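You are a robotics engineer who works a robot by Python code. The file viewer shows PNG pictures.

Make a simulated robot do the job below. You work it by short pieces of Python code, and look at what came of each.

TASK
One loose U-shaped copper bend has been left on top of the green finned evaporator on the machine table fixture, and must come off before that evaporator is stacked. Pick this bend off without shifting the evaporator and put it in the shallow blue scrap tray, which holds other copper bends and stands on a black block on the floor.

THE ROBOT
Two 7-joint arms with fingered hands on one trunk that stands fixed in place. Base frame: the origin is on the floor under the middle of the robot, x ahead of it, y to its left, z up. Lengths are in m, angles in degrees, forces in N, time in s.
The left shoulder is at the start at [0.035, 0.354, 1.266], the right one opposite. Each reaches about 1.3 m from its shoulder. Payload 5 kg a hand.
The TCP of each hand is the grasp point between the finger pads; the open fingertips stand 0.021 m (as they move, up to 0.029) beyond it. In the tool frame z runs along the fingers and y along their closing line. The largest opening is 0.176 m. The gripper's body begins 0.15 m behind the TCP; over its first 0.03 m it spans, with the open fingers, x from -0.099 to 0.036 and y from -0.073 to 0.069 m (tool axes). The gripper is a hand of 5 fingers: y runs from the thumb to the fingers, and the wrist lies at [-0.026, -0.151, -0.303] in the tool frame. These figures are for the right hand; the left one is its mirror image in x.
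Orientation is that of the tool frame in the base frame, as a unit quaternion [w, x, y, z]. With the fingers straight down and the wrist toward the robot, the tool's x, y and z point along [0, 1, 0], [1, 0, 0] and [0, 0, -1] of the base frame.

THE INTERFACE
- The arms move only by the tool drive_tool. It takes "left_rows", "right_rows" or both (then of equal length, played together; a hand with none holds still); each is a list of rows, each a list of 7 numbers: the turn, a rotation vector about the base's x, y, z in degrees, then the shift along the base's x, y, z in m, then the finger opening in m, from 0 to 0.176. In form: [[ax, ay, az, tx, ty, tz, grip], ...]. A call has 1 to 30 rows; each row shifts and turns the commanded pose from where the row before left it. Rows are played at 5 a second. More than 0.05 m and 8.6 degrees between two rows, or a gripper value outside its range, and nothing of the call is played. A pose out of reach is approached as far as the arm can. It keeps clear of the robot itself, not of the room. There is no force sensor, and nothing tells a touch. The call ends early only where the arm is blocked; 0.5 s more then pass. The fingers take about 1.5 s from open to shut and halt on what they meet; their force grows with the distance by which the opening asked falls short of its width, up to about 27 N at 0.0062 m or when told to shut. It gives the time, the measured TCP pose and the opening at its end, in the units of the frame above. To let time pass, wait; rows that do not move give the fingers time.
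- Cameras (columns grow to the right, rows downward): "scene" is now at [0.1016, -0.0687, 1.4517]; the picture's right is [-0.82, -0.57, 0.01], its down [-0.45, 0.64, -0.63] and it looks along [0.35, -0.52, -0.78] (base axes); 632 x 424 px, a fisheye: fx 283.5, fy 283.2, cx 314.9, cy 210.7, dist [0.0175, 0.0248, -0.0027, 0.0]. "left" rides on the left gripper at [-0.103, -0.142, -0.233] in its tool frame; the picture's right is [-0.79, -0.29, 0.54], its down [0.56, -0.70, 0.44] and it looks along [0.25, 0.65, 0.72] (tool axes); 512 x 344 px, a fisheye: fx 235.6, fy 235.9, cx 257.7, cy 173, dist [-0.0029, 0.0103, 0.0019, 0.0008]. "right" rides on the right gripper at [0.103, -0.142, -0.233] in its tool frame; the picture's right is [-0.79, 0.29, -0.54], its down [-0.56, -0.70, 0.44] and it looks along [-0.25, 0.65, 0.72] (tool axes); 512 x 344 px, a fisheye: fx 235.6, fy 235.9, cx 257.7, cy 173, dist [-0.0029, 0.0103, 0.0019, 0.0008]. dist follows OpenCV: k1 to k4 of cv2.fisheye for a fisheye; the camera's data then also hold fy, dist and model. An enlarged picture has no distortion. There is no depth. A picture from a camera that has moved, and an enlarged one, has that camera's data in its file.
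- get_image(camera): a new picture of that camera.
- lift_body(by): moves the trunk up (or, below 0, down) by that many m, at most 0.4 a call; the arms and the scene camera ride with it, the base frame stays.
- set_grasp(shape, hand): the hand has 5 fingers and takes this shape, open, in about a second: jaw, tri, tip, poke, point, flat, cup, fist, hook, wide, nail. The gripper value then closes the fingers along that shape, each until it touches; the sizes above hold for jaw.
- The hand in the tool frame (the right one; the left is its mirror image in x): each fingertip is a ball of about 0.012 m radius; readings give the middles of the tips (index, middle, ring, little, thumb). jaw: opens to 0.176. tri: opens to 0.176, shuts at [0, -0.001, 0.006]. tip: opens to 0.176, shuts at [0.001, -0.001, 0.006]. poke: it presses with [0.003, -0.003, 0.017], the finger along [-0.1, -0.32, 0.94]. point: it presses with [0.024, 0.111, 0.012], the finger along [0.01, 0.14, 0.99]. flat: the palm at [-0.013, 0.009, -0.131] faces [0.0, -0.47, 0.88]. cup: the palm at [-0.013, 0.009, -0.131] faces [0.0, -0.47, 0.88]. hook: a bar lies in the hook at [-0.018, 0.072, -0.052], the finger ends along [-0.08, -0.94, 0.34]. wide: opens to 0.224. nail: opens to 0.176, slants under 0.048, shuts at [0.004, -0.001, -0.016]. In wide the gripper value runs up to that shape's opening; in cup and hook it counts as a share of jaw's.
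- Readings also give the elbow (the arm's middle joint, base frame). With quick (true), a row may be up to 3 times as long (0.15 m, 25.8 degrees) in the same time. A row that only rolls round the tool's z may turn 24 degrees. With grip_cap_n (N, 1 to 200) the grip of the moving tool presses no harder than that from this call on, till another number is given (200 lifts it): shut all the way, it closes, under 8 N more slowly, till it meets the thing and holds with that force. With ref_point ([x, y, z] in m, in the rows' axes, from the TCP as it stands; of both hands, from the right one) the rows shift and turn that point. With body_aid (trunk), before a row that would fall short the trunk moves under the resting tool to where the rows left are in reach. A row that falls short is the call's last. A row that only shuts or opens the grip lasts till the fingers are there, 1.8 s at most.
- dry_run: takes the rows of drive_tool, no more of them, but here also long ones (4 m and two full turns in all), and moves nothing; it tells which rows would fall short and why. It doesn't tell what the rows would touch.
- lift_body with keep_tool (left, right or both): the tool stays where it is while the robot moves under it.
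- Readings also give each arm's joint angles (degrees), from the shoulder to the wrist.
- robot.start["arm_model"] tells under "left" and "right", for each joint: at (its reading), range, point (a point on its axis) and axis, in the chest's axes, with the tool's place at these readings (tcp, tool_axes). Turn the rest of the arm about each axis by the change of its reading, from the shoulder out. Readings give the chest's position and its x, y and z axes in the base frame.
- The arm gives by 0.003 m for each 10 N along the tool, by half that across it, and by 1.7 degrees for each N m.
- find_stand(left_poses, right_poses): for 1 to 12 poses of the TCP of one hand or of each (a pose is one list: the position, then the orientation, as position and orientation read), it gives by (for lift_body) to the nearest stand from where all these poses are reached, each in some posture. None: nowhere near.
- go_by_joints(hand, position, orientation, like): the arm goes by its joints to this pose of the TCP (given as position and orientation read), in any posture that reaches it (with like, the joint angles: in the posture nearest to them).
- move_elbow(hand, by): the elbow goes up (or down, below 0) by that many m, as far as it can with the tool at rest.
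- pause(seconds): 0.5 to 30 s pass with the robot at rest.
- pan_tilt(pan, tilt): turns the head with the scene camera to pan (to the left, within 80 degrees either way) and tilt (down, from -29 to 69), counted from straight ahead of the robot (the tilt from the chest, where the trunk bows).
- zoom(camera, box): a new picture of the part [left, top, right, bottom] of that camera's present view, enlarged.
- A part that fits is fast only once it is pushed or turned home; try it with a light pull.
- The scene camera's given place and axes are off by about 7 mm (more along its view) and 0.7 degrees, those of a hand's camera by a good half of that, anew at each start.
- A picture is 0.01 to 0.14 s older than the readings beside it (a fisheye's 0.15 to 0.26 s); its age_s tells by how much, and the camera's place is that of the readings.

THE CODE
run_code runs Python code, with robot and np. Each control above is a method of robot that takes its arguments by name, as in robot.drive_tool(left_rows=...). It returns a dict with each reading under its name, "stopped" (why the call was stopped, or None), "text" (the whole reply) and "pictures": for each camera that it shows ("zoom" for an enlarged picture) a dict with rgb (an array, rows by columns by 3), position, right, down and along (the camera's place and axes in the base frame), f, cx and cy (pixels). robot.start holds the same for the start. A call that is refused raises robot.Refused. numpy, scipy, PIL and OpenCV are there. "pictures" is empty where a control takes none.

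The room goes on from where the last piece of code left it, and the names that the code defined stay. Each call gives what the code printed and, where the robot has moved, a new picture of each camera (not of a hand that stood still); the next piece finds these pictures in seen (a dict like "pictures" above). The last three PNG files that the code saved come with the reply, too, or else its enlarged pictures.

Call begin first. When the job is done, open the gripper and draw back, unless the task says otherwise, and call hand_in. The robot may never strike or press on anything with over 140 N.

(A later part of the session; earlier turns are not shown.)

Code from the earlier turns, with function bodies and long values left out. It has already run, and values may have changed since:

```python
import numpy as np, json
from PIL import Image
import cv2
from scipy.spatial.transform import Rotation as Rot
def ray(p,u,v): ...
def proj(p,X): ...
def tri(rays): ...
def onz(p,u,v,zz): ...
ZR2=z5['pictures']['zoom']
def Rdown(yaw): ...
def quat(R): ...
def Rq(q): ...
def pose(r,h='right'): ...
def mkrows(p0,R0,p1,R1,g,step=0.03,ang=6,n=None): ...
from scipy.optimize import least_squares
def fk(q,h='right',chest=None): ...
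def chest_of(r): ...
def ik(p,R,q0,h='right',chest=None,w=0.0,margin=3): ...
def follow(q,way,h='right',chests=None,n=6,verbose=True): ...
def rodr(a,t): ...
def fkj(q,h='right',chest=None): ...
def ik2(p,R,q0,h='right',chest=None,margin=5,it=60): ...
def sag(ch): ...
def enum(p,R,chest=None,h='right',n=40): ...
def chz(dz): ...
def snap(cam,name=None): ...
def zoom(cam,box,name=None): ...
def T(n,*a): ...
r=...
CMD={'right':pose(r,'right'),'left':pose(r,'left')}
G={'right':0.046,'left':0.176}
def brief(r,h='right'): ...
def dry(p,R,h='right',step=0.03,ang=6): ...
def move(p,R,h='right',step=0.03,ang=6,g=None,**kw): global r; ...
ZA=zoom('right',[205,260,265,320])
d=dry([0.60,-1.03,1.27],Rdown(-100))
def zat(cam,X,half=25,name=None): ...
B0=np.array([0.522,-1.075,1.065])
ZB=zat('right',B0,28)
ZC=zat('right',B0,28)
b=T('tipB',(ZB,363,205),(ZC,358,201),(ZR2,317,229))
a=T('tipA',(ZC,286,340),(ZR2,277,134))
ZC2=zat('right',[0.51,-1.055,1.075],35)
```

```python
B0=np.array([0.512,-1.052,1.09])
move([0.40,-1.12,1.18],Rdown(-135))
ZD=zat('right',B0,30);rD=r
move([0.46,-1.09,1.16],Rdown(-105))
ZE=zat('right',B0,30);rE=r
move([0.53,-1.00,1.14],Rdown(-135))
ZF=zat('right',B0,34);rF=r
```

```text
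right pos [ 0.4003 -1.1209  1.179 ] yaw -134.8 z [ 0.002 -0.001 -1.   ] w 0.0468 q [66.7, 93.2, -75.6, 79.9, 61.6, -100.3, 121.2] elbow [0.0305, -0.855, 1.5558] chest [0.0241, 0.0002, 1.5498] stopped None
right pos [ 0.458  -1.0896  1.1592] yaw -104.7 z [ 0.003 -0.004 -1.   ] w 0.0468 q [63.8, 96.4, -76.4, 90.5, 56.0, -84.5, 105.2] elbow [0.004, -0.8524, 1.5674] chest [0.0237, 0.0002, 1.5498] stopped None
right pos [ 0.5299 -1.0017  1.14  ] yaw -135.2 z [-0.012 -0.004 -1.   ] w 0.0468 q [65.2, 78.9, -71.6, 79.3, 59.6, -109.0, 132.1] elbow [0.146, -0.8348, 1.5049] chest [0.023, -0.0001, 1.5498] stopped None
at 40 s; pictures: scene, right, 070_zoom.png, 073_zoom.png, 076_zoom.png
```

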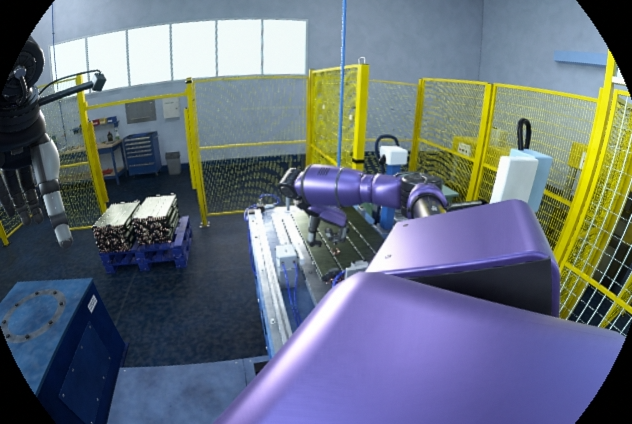

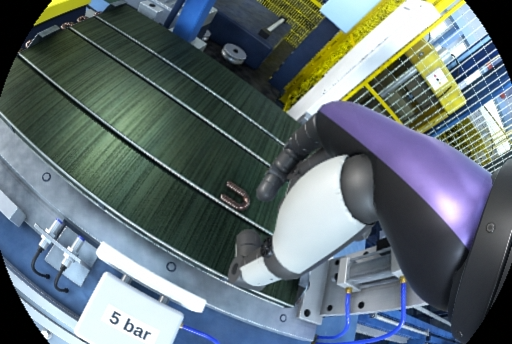

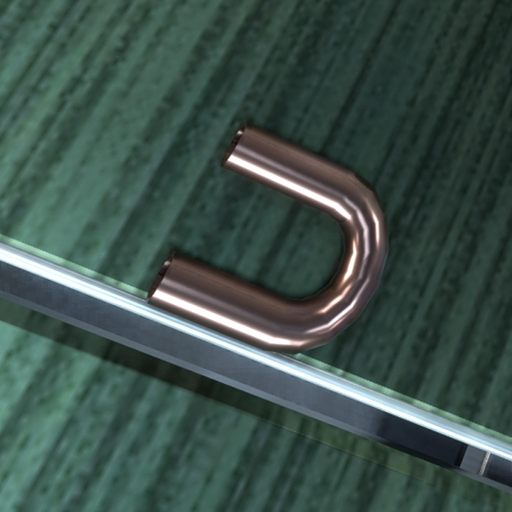

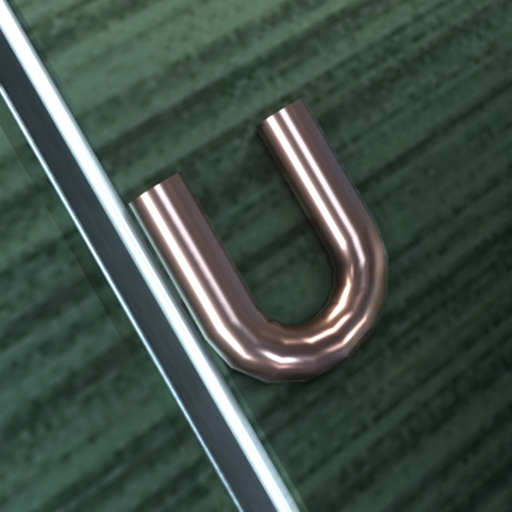

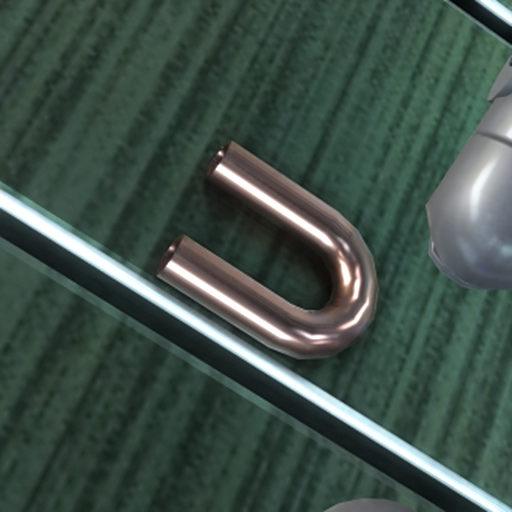

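```python
obs=[(ZB,0,307,299),(ZB,1,363,205),(ZC,0,286,340),(ZC,1,358,201),(ZC2,0,202,252),(ZC2,1,257,143),(ZD,0,161,277),(ZD,1,235,146),(ZE,0,155,189),(ZE,1,281,112),(ZF,0,172,258),(ZF,1,221,162),(ZA,0,250,192),(ZR2,0,277,134),(ZR2,1,317,229)]
def corr(p,x):
    M=np.stack([p['right'],p['down'],p['along']],1);M2=M@Rot.from_rotvec(x[:3]).as_matrix()
    q=dict(p);q['position']=p['position']+M@x[3:6];q['right'],q['down'],q['along']=M2.T;return q
def res(x):
    out=[]
    for p,i,u,v in obs:
        o,d=ray(corr(p,x),u,v);X=x[6+3*i:9+3*i];e=np.cross(X-o,d);out+=list(e/(0.0005+0.002*np.linalg.norm(X-o)))
    return np.r_[out,x[:3]/np.radians(0.4),x[3:6]/0.004]
s=least_squares(res,np.r_[np.zeros(6),0.533,-1.055,1.09,0.515,-1.073,1.09],x_scale=0.01)
XC=s.x[:6];A_,B_=s.x[6:9],s.x[9:12]
print(np.degrees(XC[:3]),XC[3:],A_,B_,np.linalg.norm(A_-B_));print(np.round(np.linalg.norm(s.fun[:-6].reshape(-1,3),axis=1),1))
print('sd',np.sqrt(np.diag(np.linalg.inv(s.jac.T@s.jac))))
zc_=(A_[2]+B_[2])/2
U=np.array([0.7071,-0.7071,0]);V=np.array([0.7071,0.7071,0])
def rect(p,c,half=0.05,n=500):
    g=np.linspace(-half,half,n);a,b=np.meshgrid(g,g)
    X=c+(-a[...,None])*V+(-b[...,None])*U
    d=X-p['position'];cc=np.stack([d@p['right'],d@p['down'],d@p['along']],-1)
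    u=p['cx']+p['f']*cc[...,0]/cc[...,2];v=p['cy']+p['f']*cc[...,1]/cc[...,2]
    im=cv2.remap(p['rgb'],u.astype('f4'),v.astype('f4'),cv2.INTER_LINEAR)
    for k in range(0,n+1,50): im[min(k,n-1),::4]=255;im[::4,min(k,n-1)]=255
    return im
c0=(A_+B_)/2-0.02*U;print(c0)
Image.fromarray(np.hstack([rect(corr(p,XC),c0) for p in (ZD,ZE,ZF)])).save('a.png')
```

```text
[ 0.1838 -0.5164 -0.4829] [0.0024 0.0026 0.001 ] [ 0.5344 -1.0529  1.0936] [ 0.517  -1.0707  1.0943] 0.02492237718776207
[1.8 2.2 1.3 1.3 1.2 1.2 1.7 1.6 0.2 0.3 1.6 1.6 1.  0.3 0.5]
sd [0.004  0.0043 0.0038 0.0027 0.0025 0.0031 0.0011 0.0011 0.0045 0.0011
 0.0011 0.0045]
[ 0.5116 -1.0476  1.094 ]
at 40 s; pictures: a.png
```

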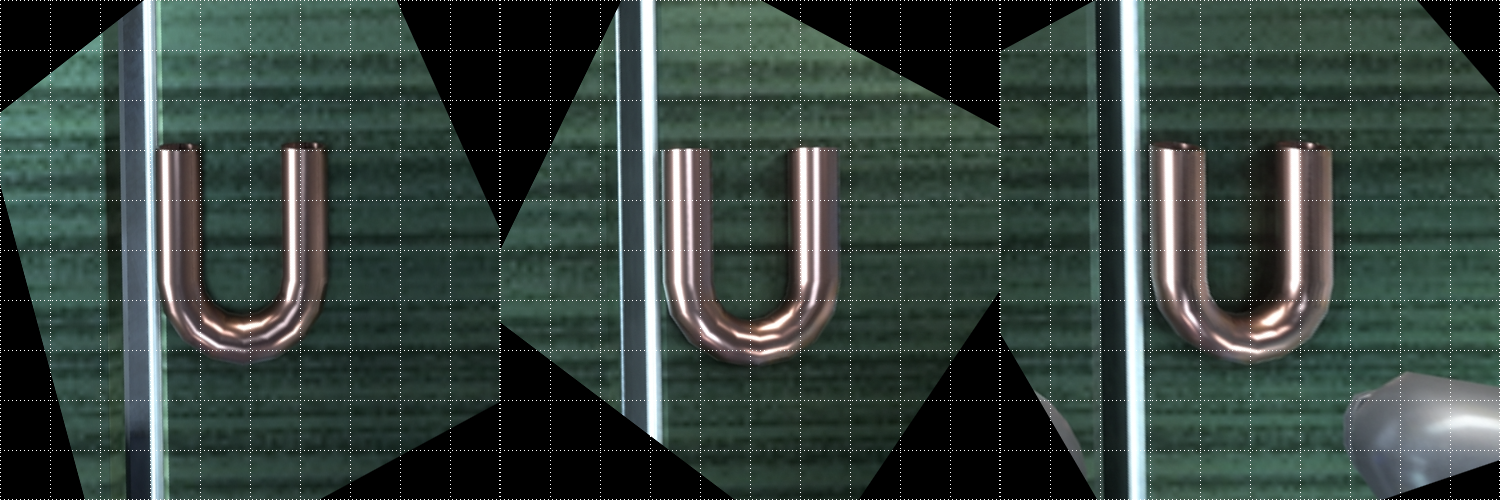

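```python
P=np.array([0.510,-1.047,1.14]);Rg=Rdown(-135)
move(P,Rg,step=0.015)
move([P[0],P[1],1.114],Rg,step=0.008)
r=robot.pause(seconds=0.6);brief(r);print(r['right_fingertips'])
ZG=zat('right',[0.511,-1.047,1.10],45);ZS6=zat('scene',[0.511,-1.047,1.10],22)
```

```text
right pos [ 0.508  -1.0481  1.1397] yaw -134.8 z [-0.005  0.004 -1.   ] w 0.0468 q [68.6, 81.2, -76.0, 75.9, 60.0, -105.2, 127.4] elbow [0.1246, -0.8414, 1.5127] chest [0.0213, 0.0001, 1.5461] stopped None
right pos [ 0.5086 -1.049   1.1127] yaw -134.9 z [-0.004 -0.    -1.   ] w 0.0468 q [66.5, 80.6, -76.4, 75.2, 60.3, -103.0, 128.5] elbow [0.1308, -0.8393, 1.5086] chest [0.0214, -0.0003, 1.5461] stopped None
right pos [ 0.5091 -1.0475  1.1138] yaw -134.9 z [-0.004 -0.    -1.   ] w 0.0468 q [66.5, 80.6, -76.4, 75.3, 60.3, -102.9, 128.6] elbow [0.1308, -0.8393, 1.5086] chest [0.0213, -0.0002, 1.5461] stopped None
[[0.0019, 0.0361, -0.0142], [-0.0159, -0.0068, -0.0816], [-0.0439, -0.0116, -0.0963], [-0.0634, -0.0141, -0.1086], [0.0032, -0.0378, -0.0158]]
at 43 s; pictures: scene, right, 082_zoom.png, 084_zoom.png
```

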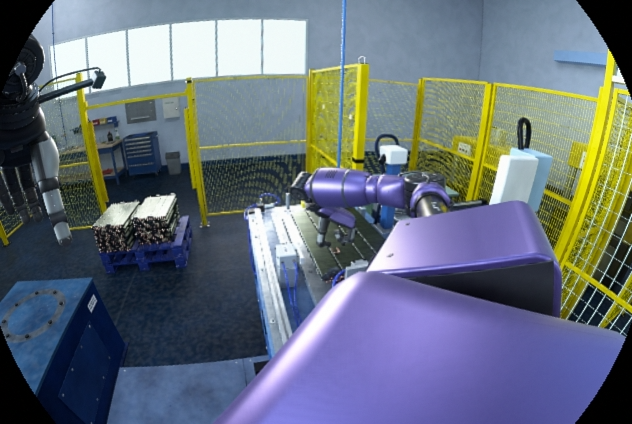

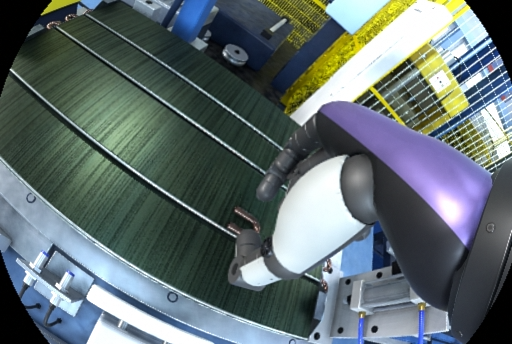

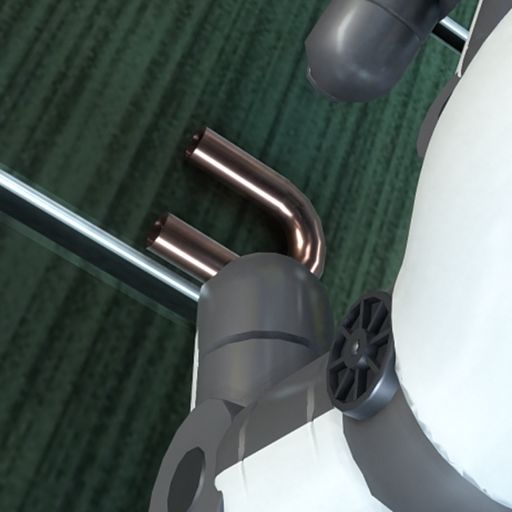

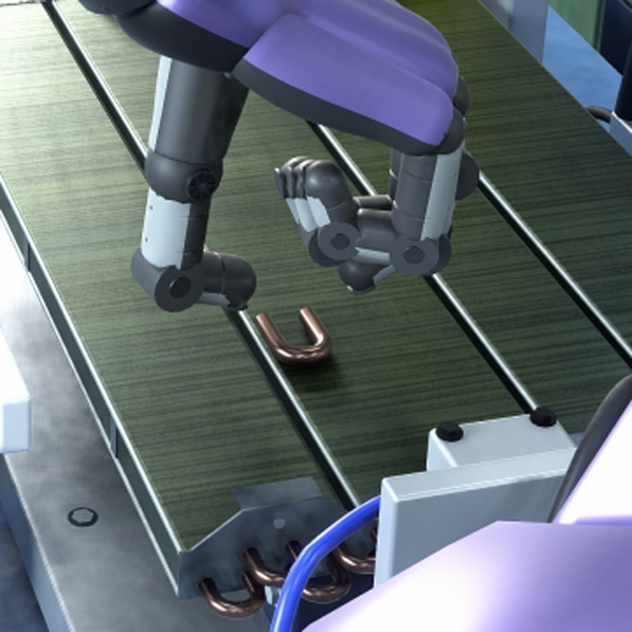

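```python
g=corr(ZG,XC)
n=T('nail',(g,318,88),(ZS6,357,293));b=T('B',(g,196,143),(ZS6,304,312));a=T('A',(g,157,232),(ZS6,261,318))
d=n-(a+b)/2;print('nail rel tips: along',d@U,'across',d@V,'up',d[2])
p,R=pose(r);print('nail in tool',R.T@(n-p))
for t in (r['right_fingertips'][0],r['right_fingertips'][4]): print(proj(g,p+R@np.array(t)),proj(ZS6,p+R@np.array(t)))
print(proj(g,A_),proj(g,B_),proj(ZS6,A_),proj(ZS6,B_))
ZS7=zat('scene',[0.511,-1.047,1.10],12)
```

```text
nail [ 0.4942 -1.072   1.1108] [0.0063 0.0063]
B [ 0.5215 -1.0689  1.0916] [0.0071 0.0071]
A [ 0.5385 -1.0511  1.091 ] [0.0064 0.0064]
nail rel tips: along -0.01689015178230261 across -0.03378046245663682 up 0.019446787076204952
nail in tool [0.0067 0.0278 0.0031]
[369.4236  69.4372] [386.2235 259.7896]
[270.2319 340.2687] [250.5665 274.5989]
[159.8277 241.9682] [198.8192 154.058 ] [280.1041 308.6209] [324.3826 300.8895]
at 43 s; pictures: 087_zoom.png
```

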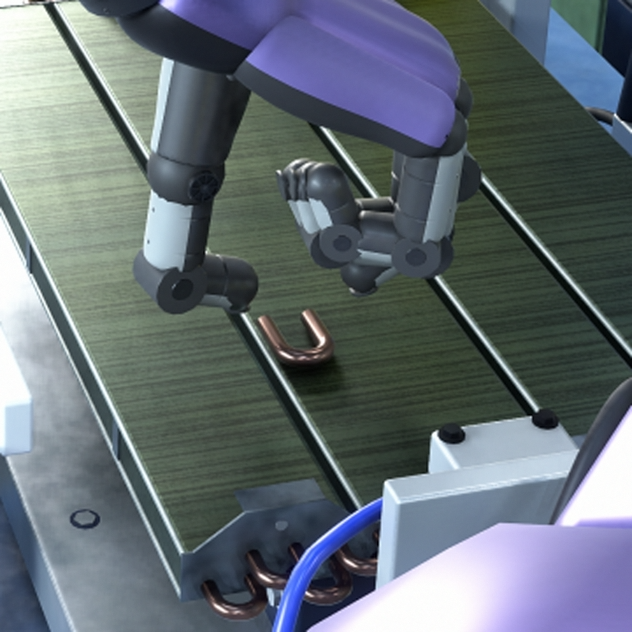

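```python
P=np.array([0.510,-1.047,0])+0.002*V-0.001*U
f0=np.array(r['right_fingertips'])[[0,4]]
for zz in [1.104,1.099,1.096,1.094]:
    move([P[0],P[1],zz],Rg,step=0.005)
    r=robot.pause(seconds=0.5)
    f=np.array(r['right_fingertips'])[[0,4]];print('  cmd',zz,'meas',r['right_position'],'df',(f-f0).ravel())
    if abs(f-f0).max()>0.0003 or r['right_position'][2]-zz>0.002: break
ZG=zat('right',[0.511,-1.047,1.10],45);ZS6=zat('scene',[0.511,-1.047,1.10],22)
```

```text
right pos [ 0.51   -1.0454  1.1034] yaw -134.9 z [-0.004 -0.    -1.   ] w 0.0468 q [65.7, 80.3, -76.5, 75.2, 60.4, -102.2, 129.3] elbow [0.1353, -0.8418, 1.5053] chest [0.0216, -0.0003, 1.5461] stopped None
  cmd 1.104 meas [0.5097, -1.0456, 1.1037] df [0. 0. 0. 0. 0. 0.]
right pos [ 0.5099 -1.0452  1.0988] yaw -134.9 z [-0.003 -0.001 -1.   ] w 0.0468 q [65.3, 80.2, -76.5, 75.1, 60.5, -101.8, 129.5] elbow [0.1335, -0.8411, 1.5033] chest [0.0213, -0.0002, 1.5461] stopped None
  cmd 1.099 meas [0.5098, -1.0453, 1.0988] df [0. 0. 0. 0. 0. 0.]
right pos [ 0.5099 -1.0446  1.0964] yaw -134.9 z [-0.004 -0.    -1.   ] w 0.0468 q [65.0, 80.1, -76.5, 74.9, 60.6, -101.6, 129.6] elbow [0.132, -0.8415, 1.5058] chest [0.0214, -0.0003, 1.5461] stopped None
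  cmd 1.096 meas [0.5099, -1.0446, 1.0967] df [0. 0. 0. 0. 0. 0.]
right pos [ 0.5101 -1.0449  1.0943] yaw -134.9 z [-0.004 -0.    -1.   ] w 0.0468 q [64.9, 80.0, -76.6, 74.9, 60.6, -101.4, 129.7] elbow [0.132, -0.8415, 1.5058] chest [0.0214, -0.0003, 1.5461] stopped None
  cmd 1.094 meas [0.5101, -1.0448, 1.0945] df [0. 0. 0. 0. 0. 0.]
at 48 s; pictures: scene, right, 097_zoom.png, 099_zoom.png
```

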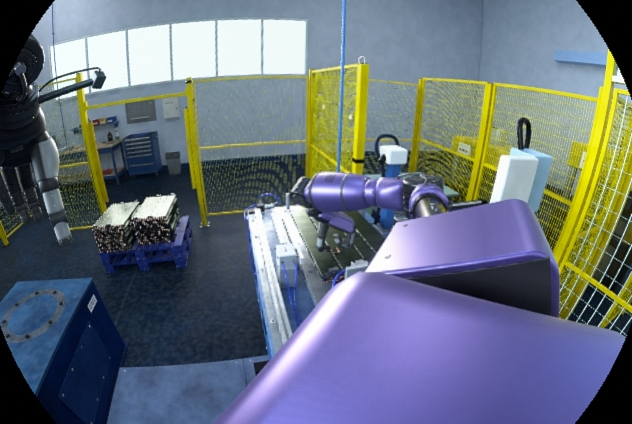

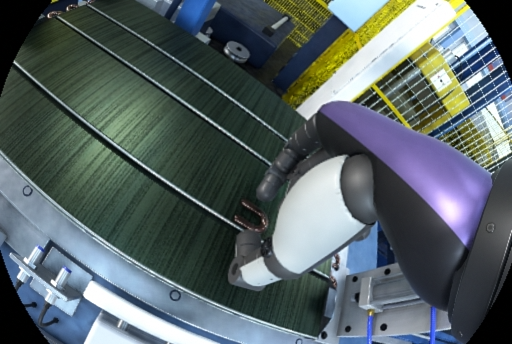

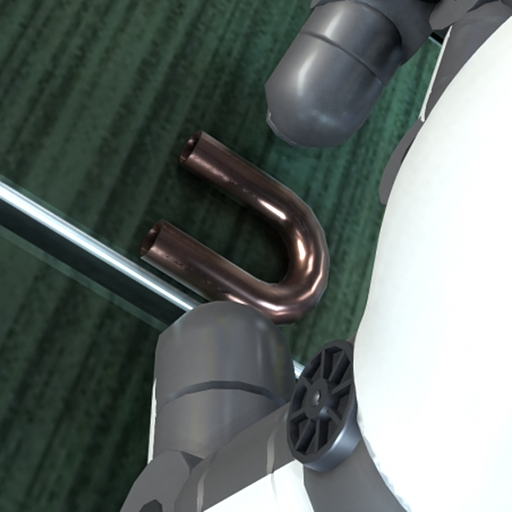

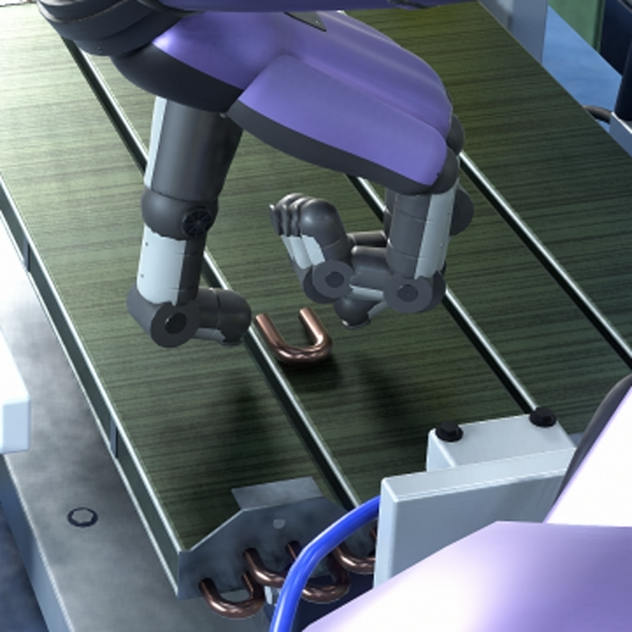

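```python
for zz in [1.0925,1.091,1.0895,1.088,1.0865]:
    move([P[0],P[1],zz],Rg,step=0.005)
    r=robot.pause(seconds=0.5)
    f=np.array(r['right_fingertips'])[[0,4]];print('  cmd',zz,'meas',r['right_position'],'df',(f-f0).ravel())
    if abs(f-f0).max()>0.00015 or r['right_position'][2]-zz>0.0015: break
ZG=zat('right',[0.511,-1.047,1.10],45);ZS6=zat('scene',[0.511,-1.047,1.10],22)
```

```text
right pos [ 0.5084 -1.0445  1.0929] yaw -134.9 z [-0.004 -0.    -1.   ] w 0.0468 q [64.8, 80.0, -76.6, 74.8, 60.6, -101.3, 129.7] elbow [0.1346, -0.8397, 1.5008] chest [0.0213, -0.0002, 1.5461] stopped None
  cmd 1.0925 meas [0.5085, -1.0444, 1.0929] df [0. 0. 0. 0. 0. 0.]
right pos [ 0.5091 -1.0458  1.0902] yaw -134.9 z [-0.004 -0.    -1.   ] w 0.0468 q [64.6, 79.9, -76.6, 74.7, 60.6, -101.1, 129.7] elbow [0.1343, -0.8379, 1.5027] chest [0.0213, -0.0003, 1.5461] stopped None
  cmd 1.091 meas [0.5093, -1.0456, 1.0905] df [0. 0. 0. 0. 0. 0.]
right pos [ 0.5099 -1.0445  1.0896] yaw -134.9 z [-0.004 -0.    -1.   ] w 0.0468 q [64.5, 79.8, -76.6, 74.6, 60.6, -101.0, 129.8] elbow [0.1369, -0.8407, 1.5027] chest [0.0214, -0.0002, 1.5461] stopped None
  cmd 1.0895 meas [0.5099, -1.0444, 1.0895] df [0. 0. 0. 0. 0. 0.]
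right pos [ 0.5087 -1.0448  1.0873] yaw -134.9 z [-0.004 -0.    -1.   ] w 0.0468 q [64.3, 79.8, -76.6, 74.6, 60.6, -100.8, 129.8] elbow [0.1369, -0.8407, 1.5027] chest [0.0213, -0.0003, 1.5461] stopped None
  cmd 1.088 meas [0.5088, -1.0447, 1.0876] df [0. 0. 0. 0. 0. 0.]
right pos [ 0.5094 -1.0443  1.0871] yaw -134.9 z [-0.004 -0.    -1.   ] w 0.0468 q [64.3, 79.8, -76.6, 74.6, 60.7, -100.8, 129.9] elbow [0.1349, -0.8409, 1.5013] chest [0.0213, -0.0001, 1.5461] stopped None
  cmd 1.0865 meas [0.5094, -1.0443, 1.0871] df [0. 0. 0. 0. 0. 0.]
at 53 s; pictures: scene, right, 112_zoom.png, 114_zoom.png
```

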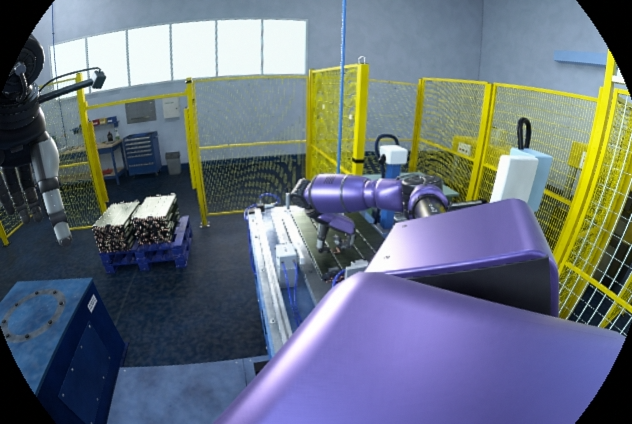

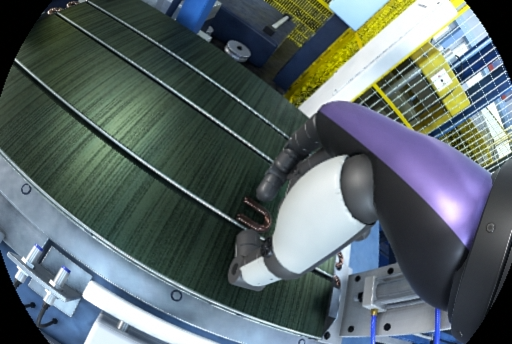

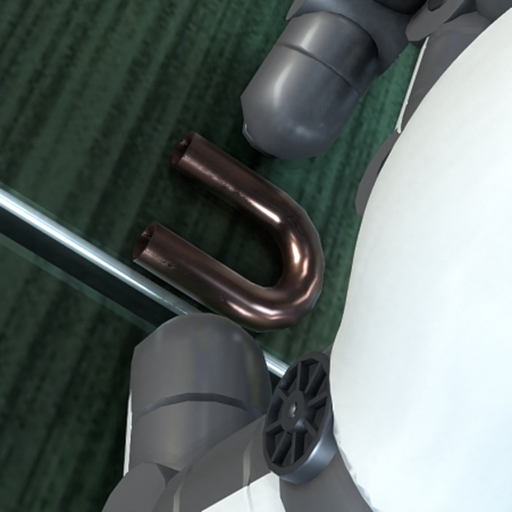

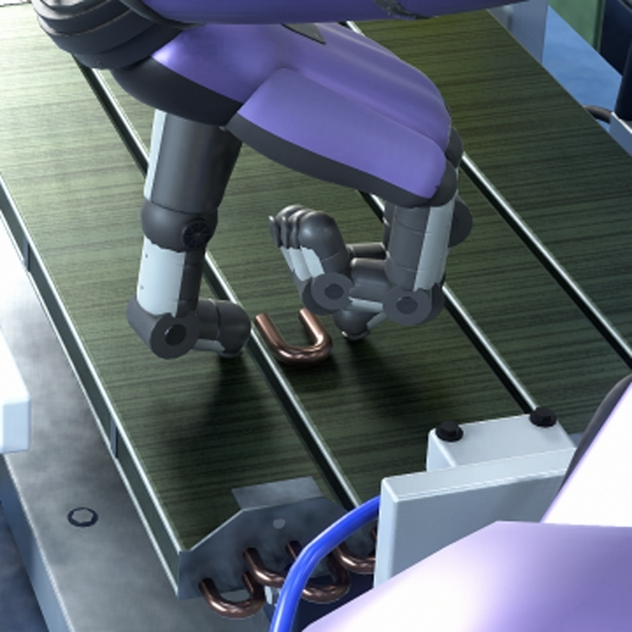

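```python
Zprev=ZG
for zz in [1.085]:
    move([P[0],P[1],zz],Rg,step=0.005)
    r=robot.pause(seconds=0.5)
    f=np.array(r['right_fingertips'])[[0,4]];print('  cmd',zz,'meas',r['right_position'],'df',(f-f0).ravel())
ZG=zat('right',[0.511,-1.047,1.10],45);ZS6=zat('scene',[0.511,-1.047,1.10],22)
def tm(p1,p2,u,v,s=25):
    t=p1['rgb'][v-s:v+s,u-s:u+s];m=cv2.matchTemplate(p2['rgb'],t,cv2.TM_CCOEFF_NORMED);_,sc,_,l=cv2.minMaxLoc(m)
    return (l[0]+s-p2['cx'])/p2['f']-(u-p1['cx'])/p1['f'],(l[1]+s-p2['cy'])/p2['f']-(v-p1['cy'])/p1['f'],sc
print('bend shift in hand cam (mm)',np.array(tm(Zprev,ZG,146,243)[:2])*215,'finger',np.array(tm(Zprev,ZG,260,130)[:2])*215)
```

```text
right pos [ 0.5102 -1.0453  1.0864] yaw -134.9 z [-0.005 -0.002 -1.   ] w 0.047 q [64.2, 79.6, -76.6, 74.3, 60.6, -100.7, 129.8] elbow [0.1361, -0.8358, 1.5001] chest [0.021, 0.0002, 1.5461] stopped None
  cmd 1.085 meas [0.5103, -1.0454, 1.0864] df [ 0.0001 -0.0015 -0.0011  0.      0.      0.    ]
bend shift in hand cam (mm) [0.5977 0.3928] finger [0.0854 0.222 ]
at 54 s; pictures: scene, 119_zoom.png, 121_zoom.png
```

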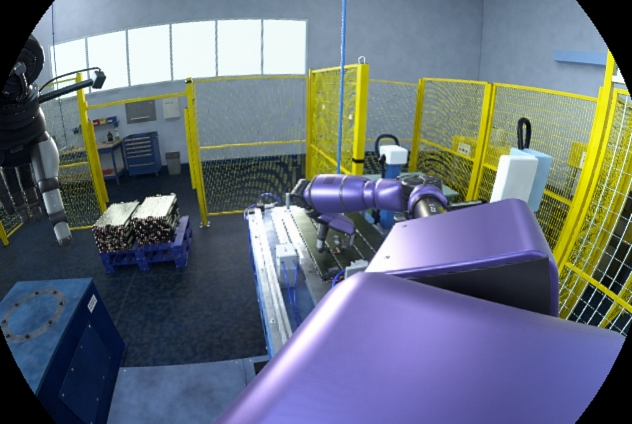

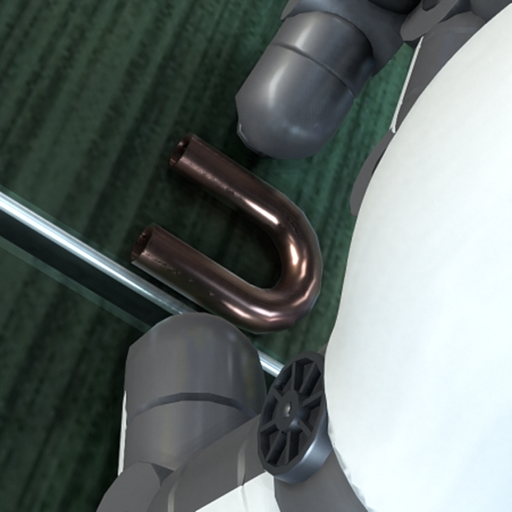

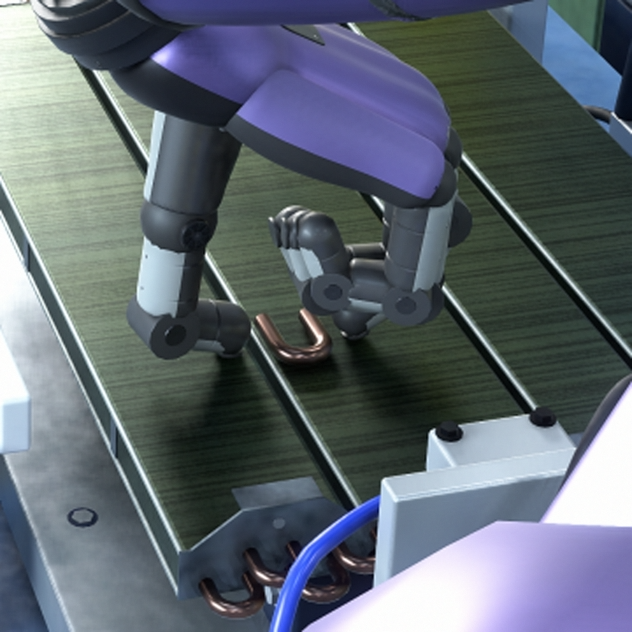

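```python
S_before=ZS6
move([P[0],P[1],1.0875],Rg)
P=P-0.002*V
move([P[0],P[1],1.0868],Rg)
r=robot.pause(seconds=0.5);print(r['right_fingertips'])
G['right']=0.0
r=robot.drive_tool(right_rows=[[0,0,0,0,0,0,0.0]]*4,grip_cap_n=5);brief(r);print(r['right_fingertips'])
r=robot.pause(seconds=1.0);brief(r);print(r['right_fingertips'])
ZG=zat('right',[0.511,-1.047,1.10],45);ZS6=zat('scene',[0.511,-1.047,1.10],22)
```

```text
right pos [ 0.5088 -1.0459  1.0868] yaw -134.9 z [-0.003 -0.001 -1.   ] w 0.048 q [64.3, 79.8, -76.5, 74.6, 60.6, -100.8, 129.8] elbow [0.136, -0.8402, 1.5019] chest [0.0212, -0.0001, 1.5461] stopped None
right pos [ 0.5082 -1.0471  1.0872] yaw -134.9 z [-0.004 -0.    -1.   ] w 0.0473 q [64.2, 79.8, -76.5, 74.3, 60.6, -100.6, 129.6] elbow [0.136, -0.8402, 1.5019] chest [0.0212, -0.0001, 1.5461] stopped None
[[0.0025, 0.0368, -0.0154], [-0.0159, -0.0068, -0.0816], [-0.0439, -0.0116, -0.0963], [-0.0634, -0.0141, -0.1086], [0.0032, -0.0378, -0.0158]]
right pos [ 0.5087 -1.0464  1.0878] yaw -134.9 z [-0.003 -0.001 -1.   ] w 0.0275 q [64.2, 79.9, -76.5, 74.4, 60.6, -100.6, 129.7] elbow [0.136, -0.8402, 1.5019] chest [0.0212, 0.0, 1.5461] stopped None
[[0.0046, 0.025, -0.0157], [-0.0149, -0.0067, -0.0972], [-0.0435, -0.0113, -0.1083], [-0.0633, -0.0115, -0.1195], [0.003, -0.0276, -0.0169]]
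right pos [ 0.5087 -1.0465  1.0877] yaw -134.9 z [-0.003 -0.001 -1.   ] w 0.0275 q [64.2, 79.9, -76.5, 74.4, 60.6, -100.6, 129.7] elbow [0.136, -0.8402, 1.5019] chest [0.0213, 0.0, 1.5461] stopped None
[[0.0046, 0.025, -0.0157], [-0.015, -0.0046, -0.0995], [-0.0429, -0.0091, -0.1122], [-0.0644, -0.0122, -0.1213], [0.003, -0.0276, -0.0169]]
at 59 s; pictures: scene, right, 129_zoom.png, 131_zoom.png
```

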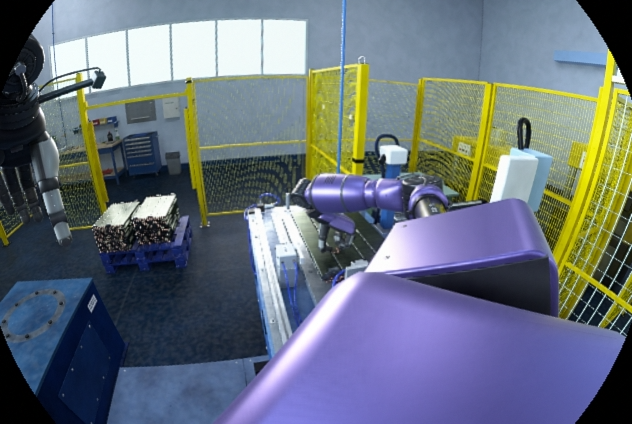

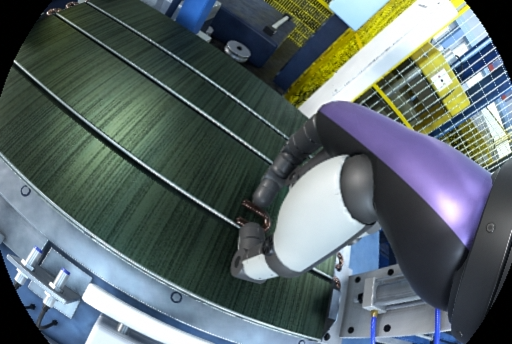

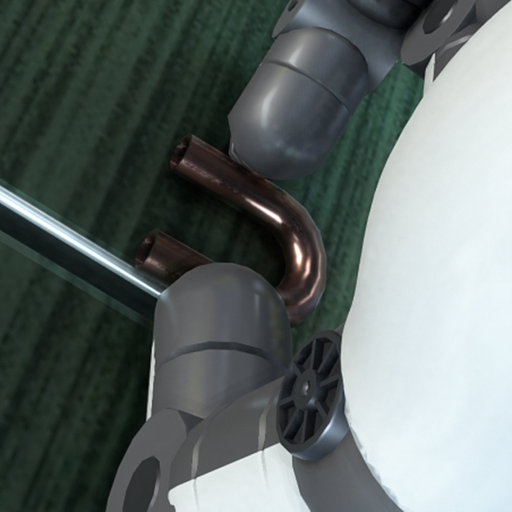

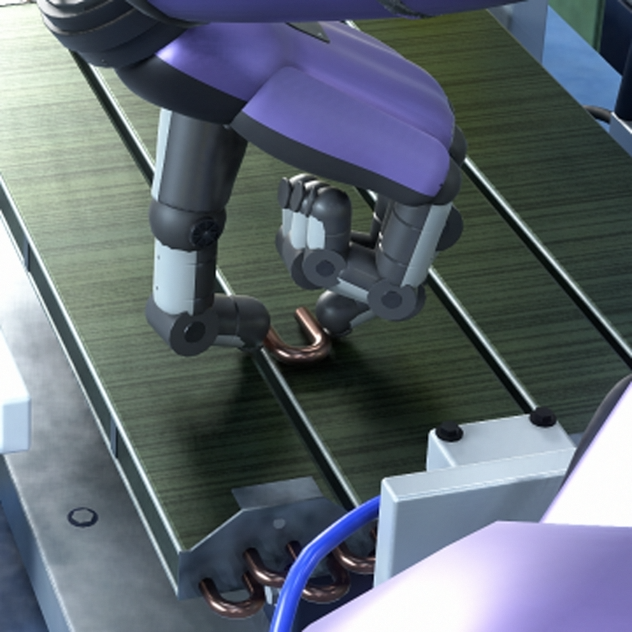

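```python
move([P[0],P[1],1.111],Rg,step=0.006)
r=robot.pause(seconds=1.0);brief(r);print(r['right_fingertips'])
ZG=zat('right',[0.511,-1.047,1.12],45);ZS6=zat('scene',[0.511,-1.047,1.10],22)
```

```text
right pos [ 0.5076 -1.046   1.1108] yaw -134.9 z [-0.003 -0.001 -1.   ] w 0.0268 q [65.3, 80.6, -75.4, 75.5, 60.2, -102.8, 128.9] elbow [0.1295, -0.8388, 1.5048] chest [0.0212, -0.0001, 1.5461] stopped None
right pos [ 0.508  -1.0459  1.1104] yaw -134.9 z [-0.004 -0.    -1.   ] w 0.0251 q [65.3, 80.6, -75.4, 75.5, 60.2, -102.8, 128.9] elbow [0.1295, -0.8388, 1.5048] chest [0.0213, -0.0002, 1.5461] stopped None
[[0.0047, 0.025, -0.0137], [-0.015, -0.0054, -0.0996], [-0.0446, -0.0086, -0.1116], [-0.0644, -0.0122, -0.1213], [0.0038, -0.0278, -0.017]]
at 61 s; pictures: scene, right, 136_zoom.png, 138_zoom.png
```

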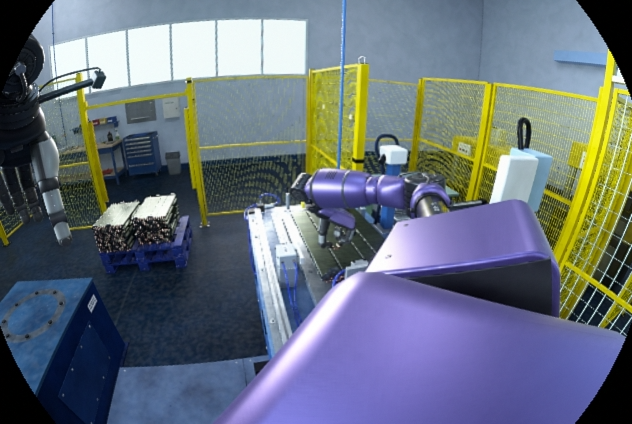

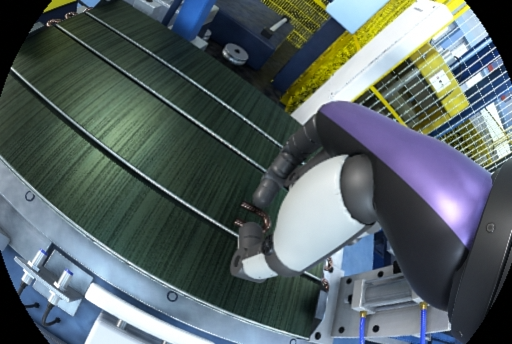

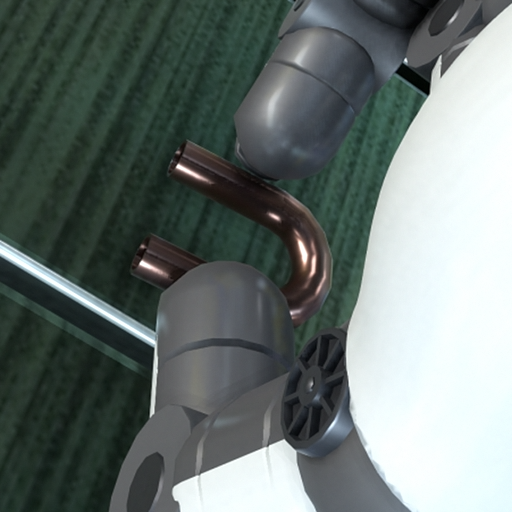

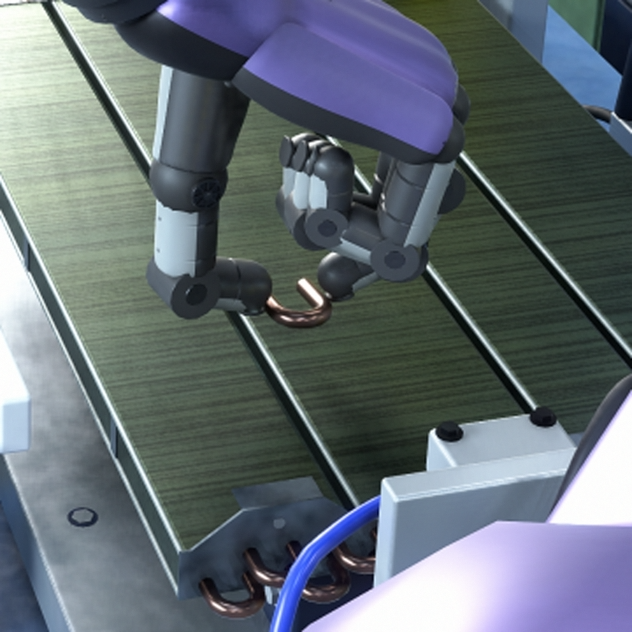

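```python
Z1=ZG
for i in range(4):
    r=robot.pause(seconds=3);print(r['right_width'],r['right_fingertips'][0],r['right_fingertips'][4])
ZG=zat('right',[0.511,-1.047,1.12],45)
print(np.array(tm(Z1,ZG,146,256)[:2])*215,np.array(tm(Z1,ZG,181,162)[:2])*215)
```

```text
0.0236 [0.0047, 0.025, -0.0137] [0.0041, -0.0265, -0.0169]
0.0236 [0.0047, 0.025, -0.0137] [0.0041, -0.0265, -0.0169]
0.0236 [0.0047, 0.025, -0.0137] [0.0041, -0.0265, -0.0169]
0.0236 [0.0047, 0.025, -0.0137] [0.0041, -0.0265, -0.0169]
[ 0.     -1.8812] [-7.3536 17.7856]
at 73 s; pictures: scene, 145_zoom.png
```

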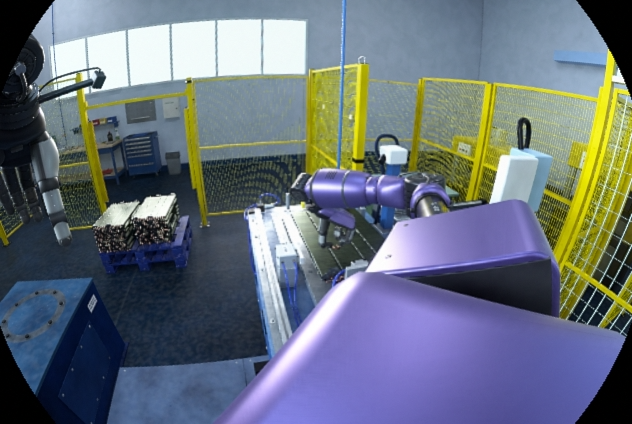

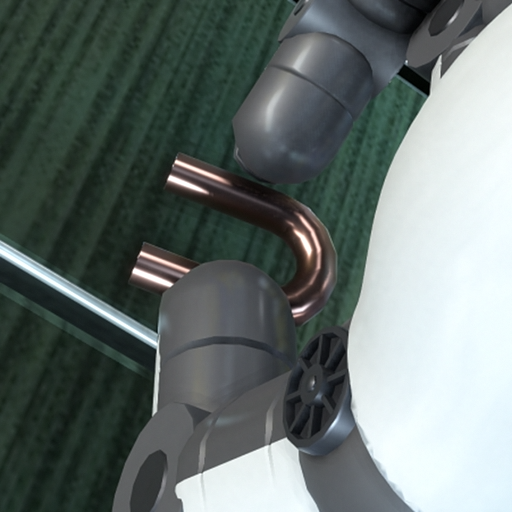

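```python
Z2=ZG
ims=[]
for i in range(2):
    r=robot.pause(seconds=5);print(r['right_width'],r['right_fingertips'][0],r['right_fingertips'][4])
    ZG=zat('right',[0.511,-1.047,1.12],45);ims.append(ZG['rgb'])
    print(np.array(tm(Z2,ZG,146,262)[:2])*215,np.array(tm(Z2,ZG,181,172)[:2])*215,np.array(tm(Z2,ZG,315,250)[:2])*215)
ZS6=zat('scene',[0.511,-1.047,1.10],22)
Image.fromarray(np.hstack([Z2['rgb']]+ims)).save('a.png')
Image.fromarray(ZS6['rgb'][220:380,200:400]).resize((1000,800),Image.LANCZOS).save('b.png')
```

```text
0.0236 [0.0047, 0.025, -0.0137] [0.0041, -0.0265, -0.0169]
[0. 0.] [0. 0.] [0. 0.]
0.0236 [0.0047, 0.025, -0.0137] [0.0041, -0.0265, -0.0169]
[0. 0.] [0. 0.] [0. 0.]
at 83 s; pictures: scene, a.png, b.png
```

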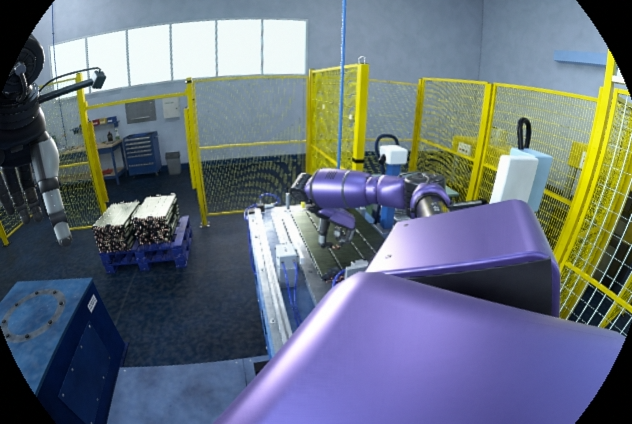

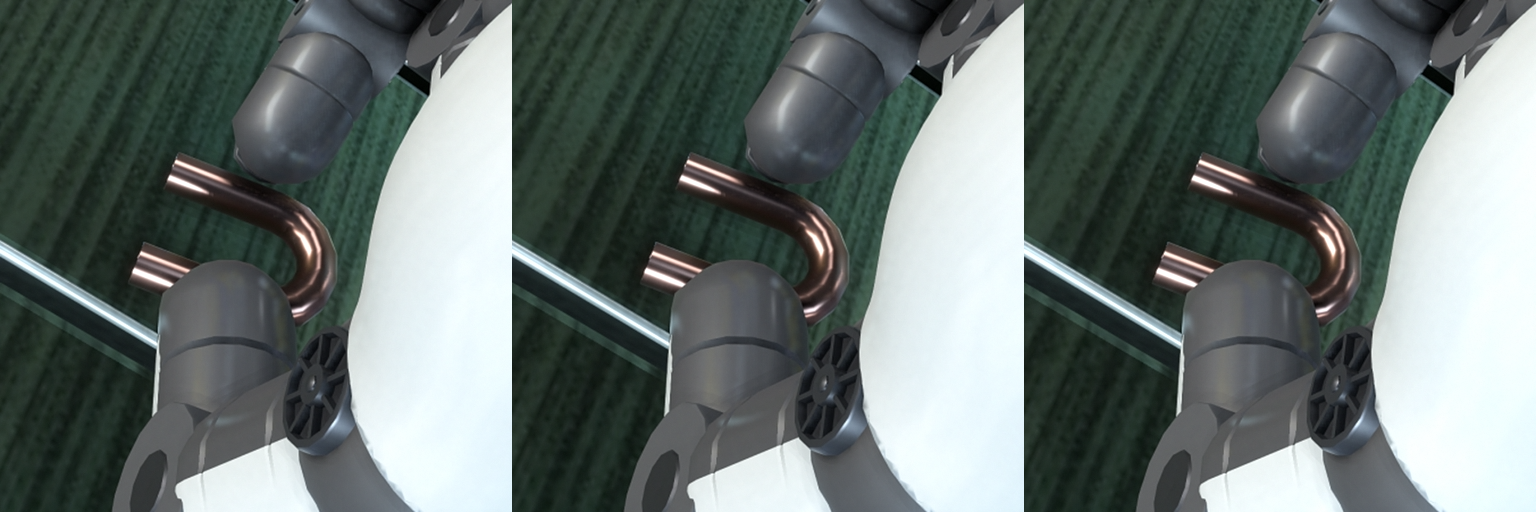

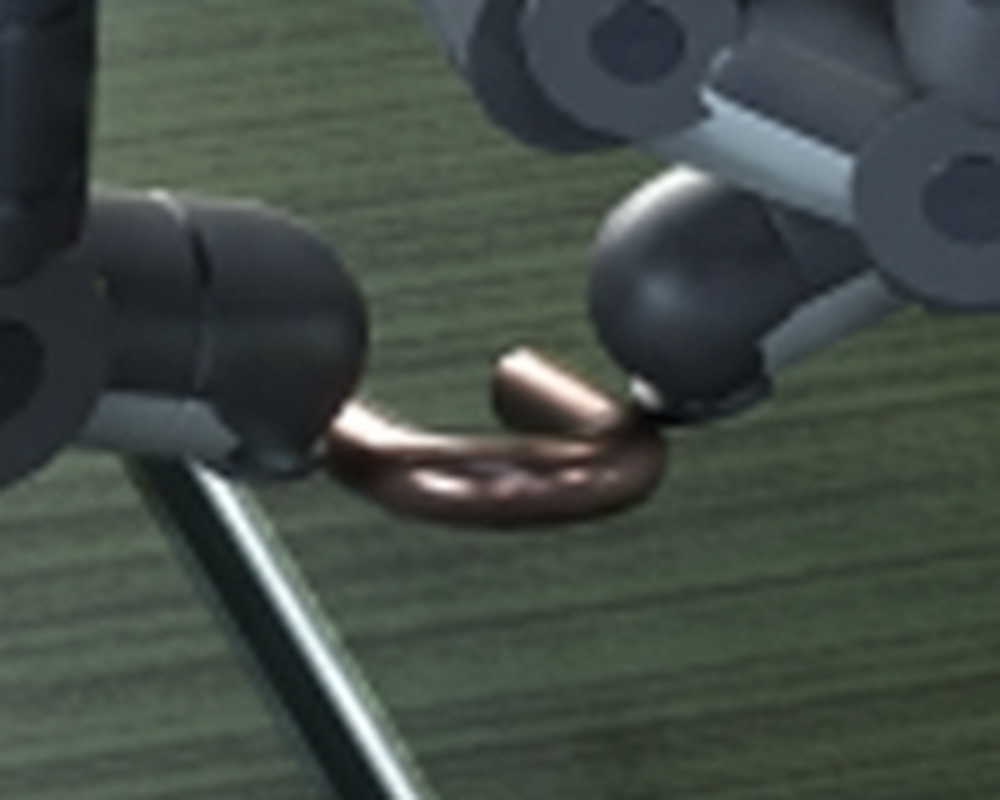

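```python
CMD['left']=pose(r,'left')
d=dry([0.72,0.40,1.50],Rdown(0),'left',step=0.04)
if 'short' not in d['text']:
    move([0.72,0.40,1.50],Rdown(0),'left',step=0.03)
    d=dry([0.58,0.78,1.45],Rdown(0),'left',step=0.04)
    if 'short' not in d['text']: move([0.58,0.78,1.45],Rdown(0),'left',step=0.03)
brief(r)
def held():
    p,R=pose(r);return zat('right',p,45)
ZH=zoom('right',[205,165,295,255]);print(r['right_fingertips'])
```

```text
every row is in reach
left fingertips at the last pose, as now bent (base frame): [[0.819, 0.389, 1.495], [0.819, 0.419, 1.494], [0.82, 0.448, 1.501], [0.817, 0.475, 1.533], [0.618, 0.4, 1.496]]
left pos [0.7199 0.401  1.5005] yaw -0.0 z [-0.001 -0.001 -1.   ] w 0.1758 q [114.7, 60.7, -87.5, 113.3, -99.6, 84.3, -127.0] elbow [0.2717, 0.769, 1.6682] chest [0.0219, -0.001, 1.5487] stopped None
every row is in reach
left fingertips at the last pose, as now bent (base frame): [[0.68, 0.769, 1.444], [0.68, 0.799, 1.443], [0.681, 0.828, 1.45], [0.677, 0.855, 1.483], [0.479, 0.78, 1.446]]
left pos [0.5798 0.78   1.4505] yaw -0.2 z [-0.    -0.003 -1.   ] w 0.1758 q [107.9, 96.8, -80.2, 106.9, -90.5, 79.7, -169.6] elbow [-0.0023, 0.856, 1.5482] chest [0.023, -0.0016, 1.5465] stopped None
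right pos [ 0.5092 -1.0476  1.1102] yaw -134.8 z [-0.003 -0.007 -1.   ] w 0.0236 q [65.2, 80.6, -75.4, 75.7, 60.0, -102.7, 129.2] elbow [0.1308, -0.8393, 1.5115] chest [0.023, -0.0016, 1.5465] stopped None
[[0.0047, 0.025, -0.0137], [-0.015, -0.0054, -0.0996], [-0.0446, -0.0086, -0.1116], [-0.0644, -0.0122, -0.1213], [0.0041, -0.0265, -0.0169]]
at 91 s; pictures: scene, left, 160_zoom.png
```

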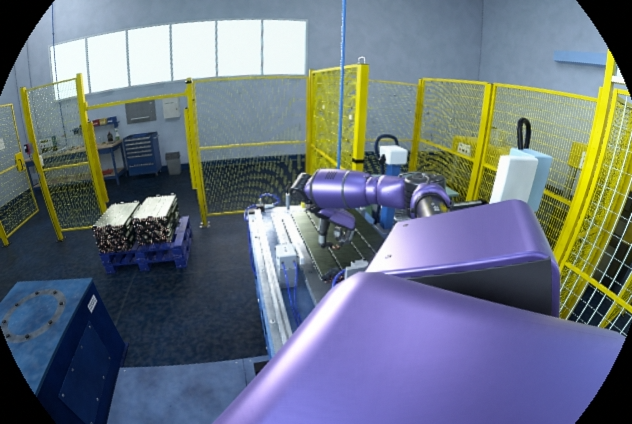

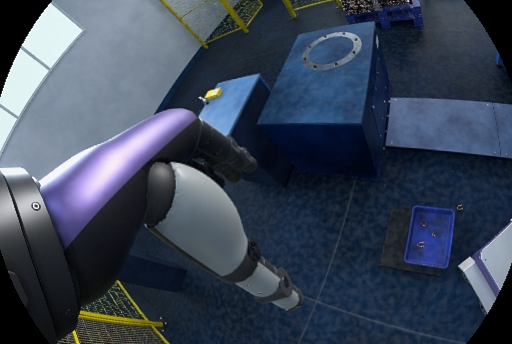

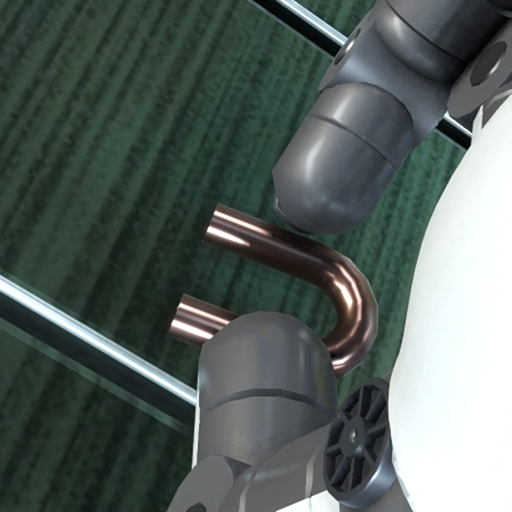

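```python
ZH0=ZH
def chk():
    z=zoom('right',[205,165,295,255])
    print('bend shift mm',[ (np.array(tm(ZH0,z,u,v,18)[:2])*215).round(1).tolist()+[round(tm(ZH0,z,u,v,18)[2],2)] for u,v in [(222,224),(187,317),(355,300)]],r['right_width'],r['right_fingertips'][0],r['right_fingertips'][4])
    return z
move([0.56,-1.09,1.125],Rdown(-110),step=0.015,ang=3)
move([0.53,-1.06,1.125],Rdown(-95),step=0.015,ang=3)
ZH=chk()
L2=seen['left'];ZL2=zoom('left',[375,185,475,285])
```

```text
right pos [ 0.5592 -1.0907  1.1251] yaw -110.0 z [-0.008  0.003 -1.   ] w 0.0236 q [65.9, 81.7, -74.8, 74.2, 53.4, -89.3, 105.6] elbow [0.1219, -0.8436, 1.5107] chest [0.0226, -0.0011, 1.5465] stopped None
right pos [ 0.5287 -1.0603  1.1251] yaw -94.9 z [ 0.004 -0.004 -1.   ] w 0.0236 q [62.6, 91.1, -76.2, 89.1, 52.9, -80.1, 101.3] elbow [0.0475, -0.8542, 1.5425] chest [0.0222, 0.0012, 1.5478] stopped None
bend shift mm [[0.0, 0.0, 0.64], [0.0, 0.0, 0.66], [-27.1, 28.0, 0.74]] 0.0236 [0.0047, 0.025, -0.0137] [0.0041, -0.0265, -0.0169]
at 95 s; pictures: scene, right, 164_zoom.png, 165_zoom.png
```

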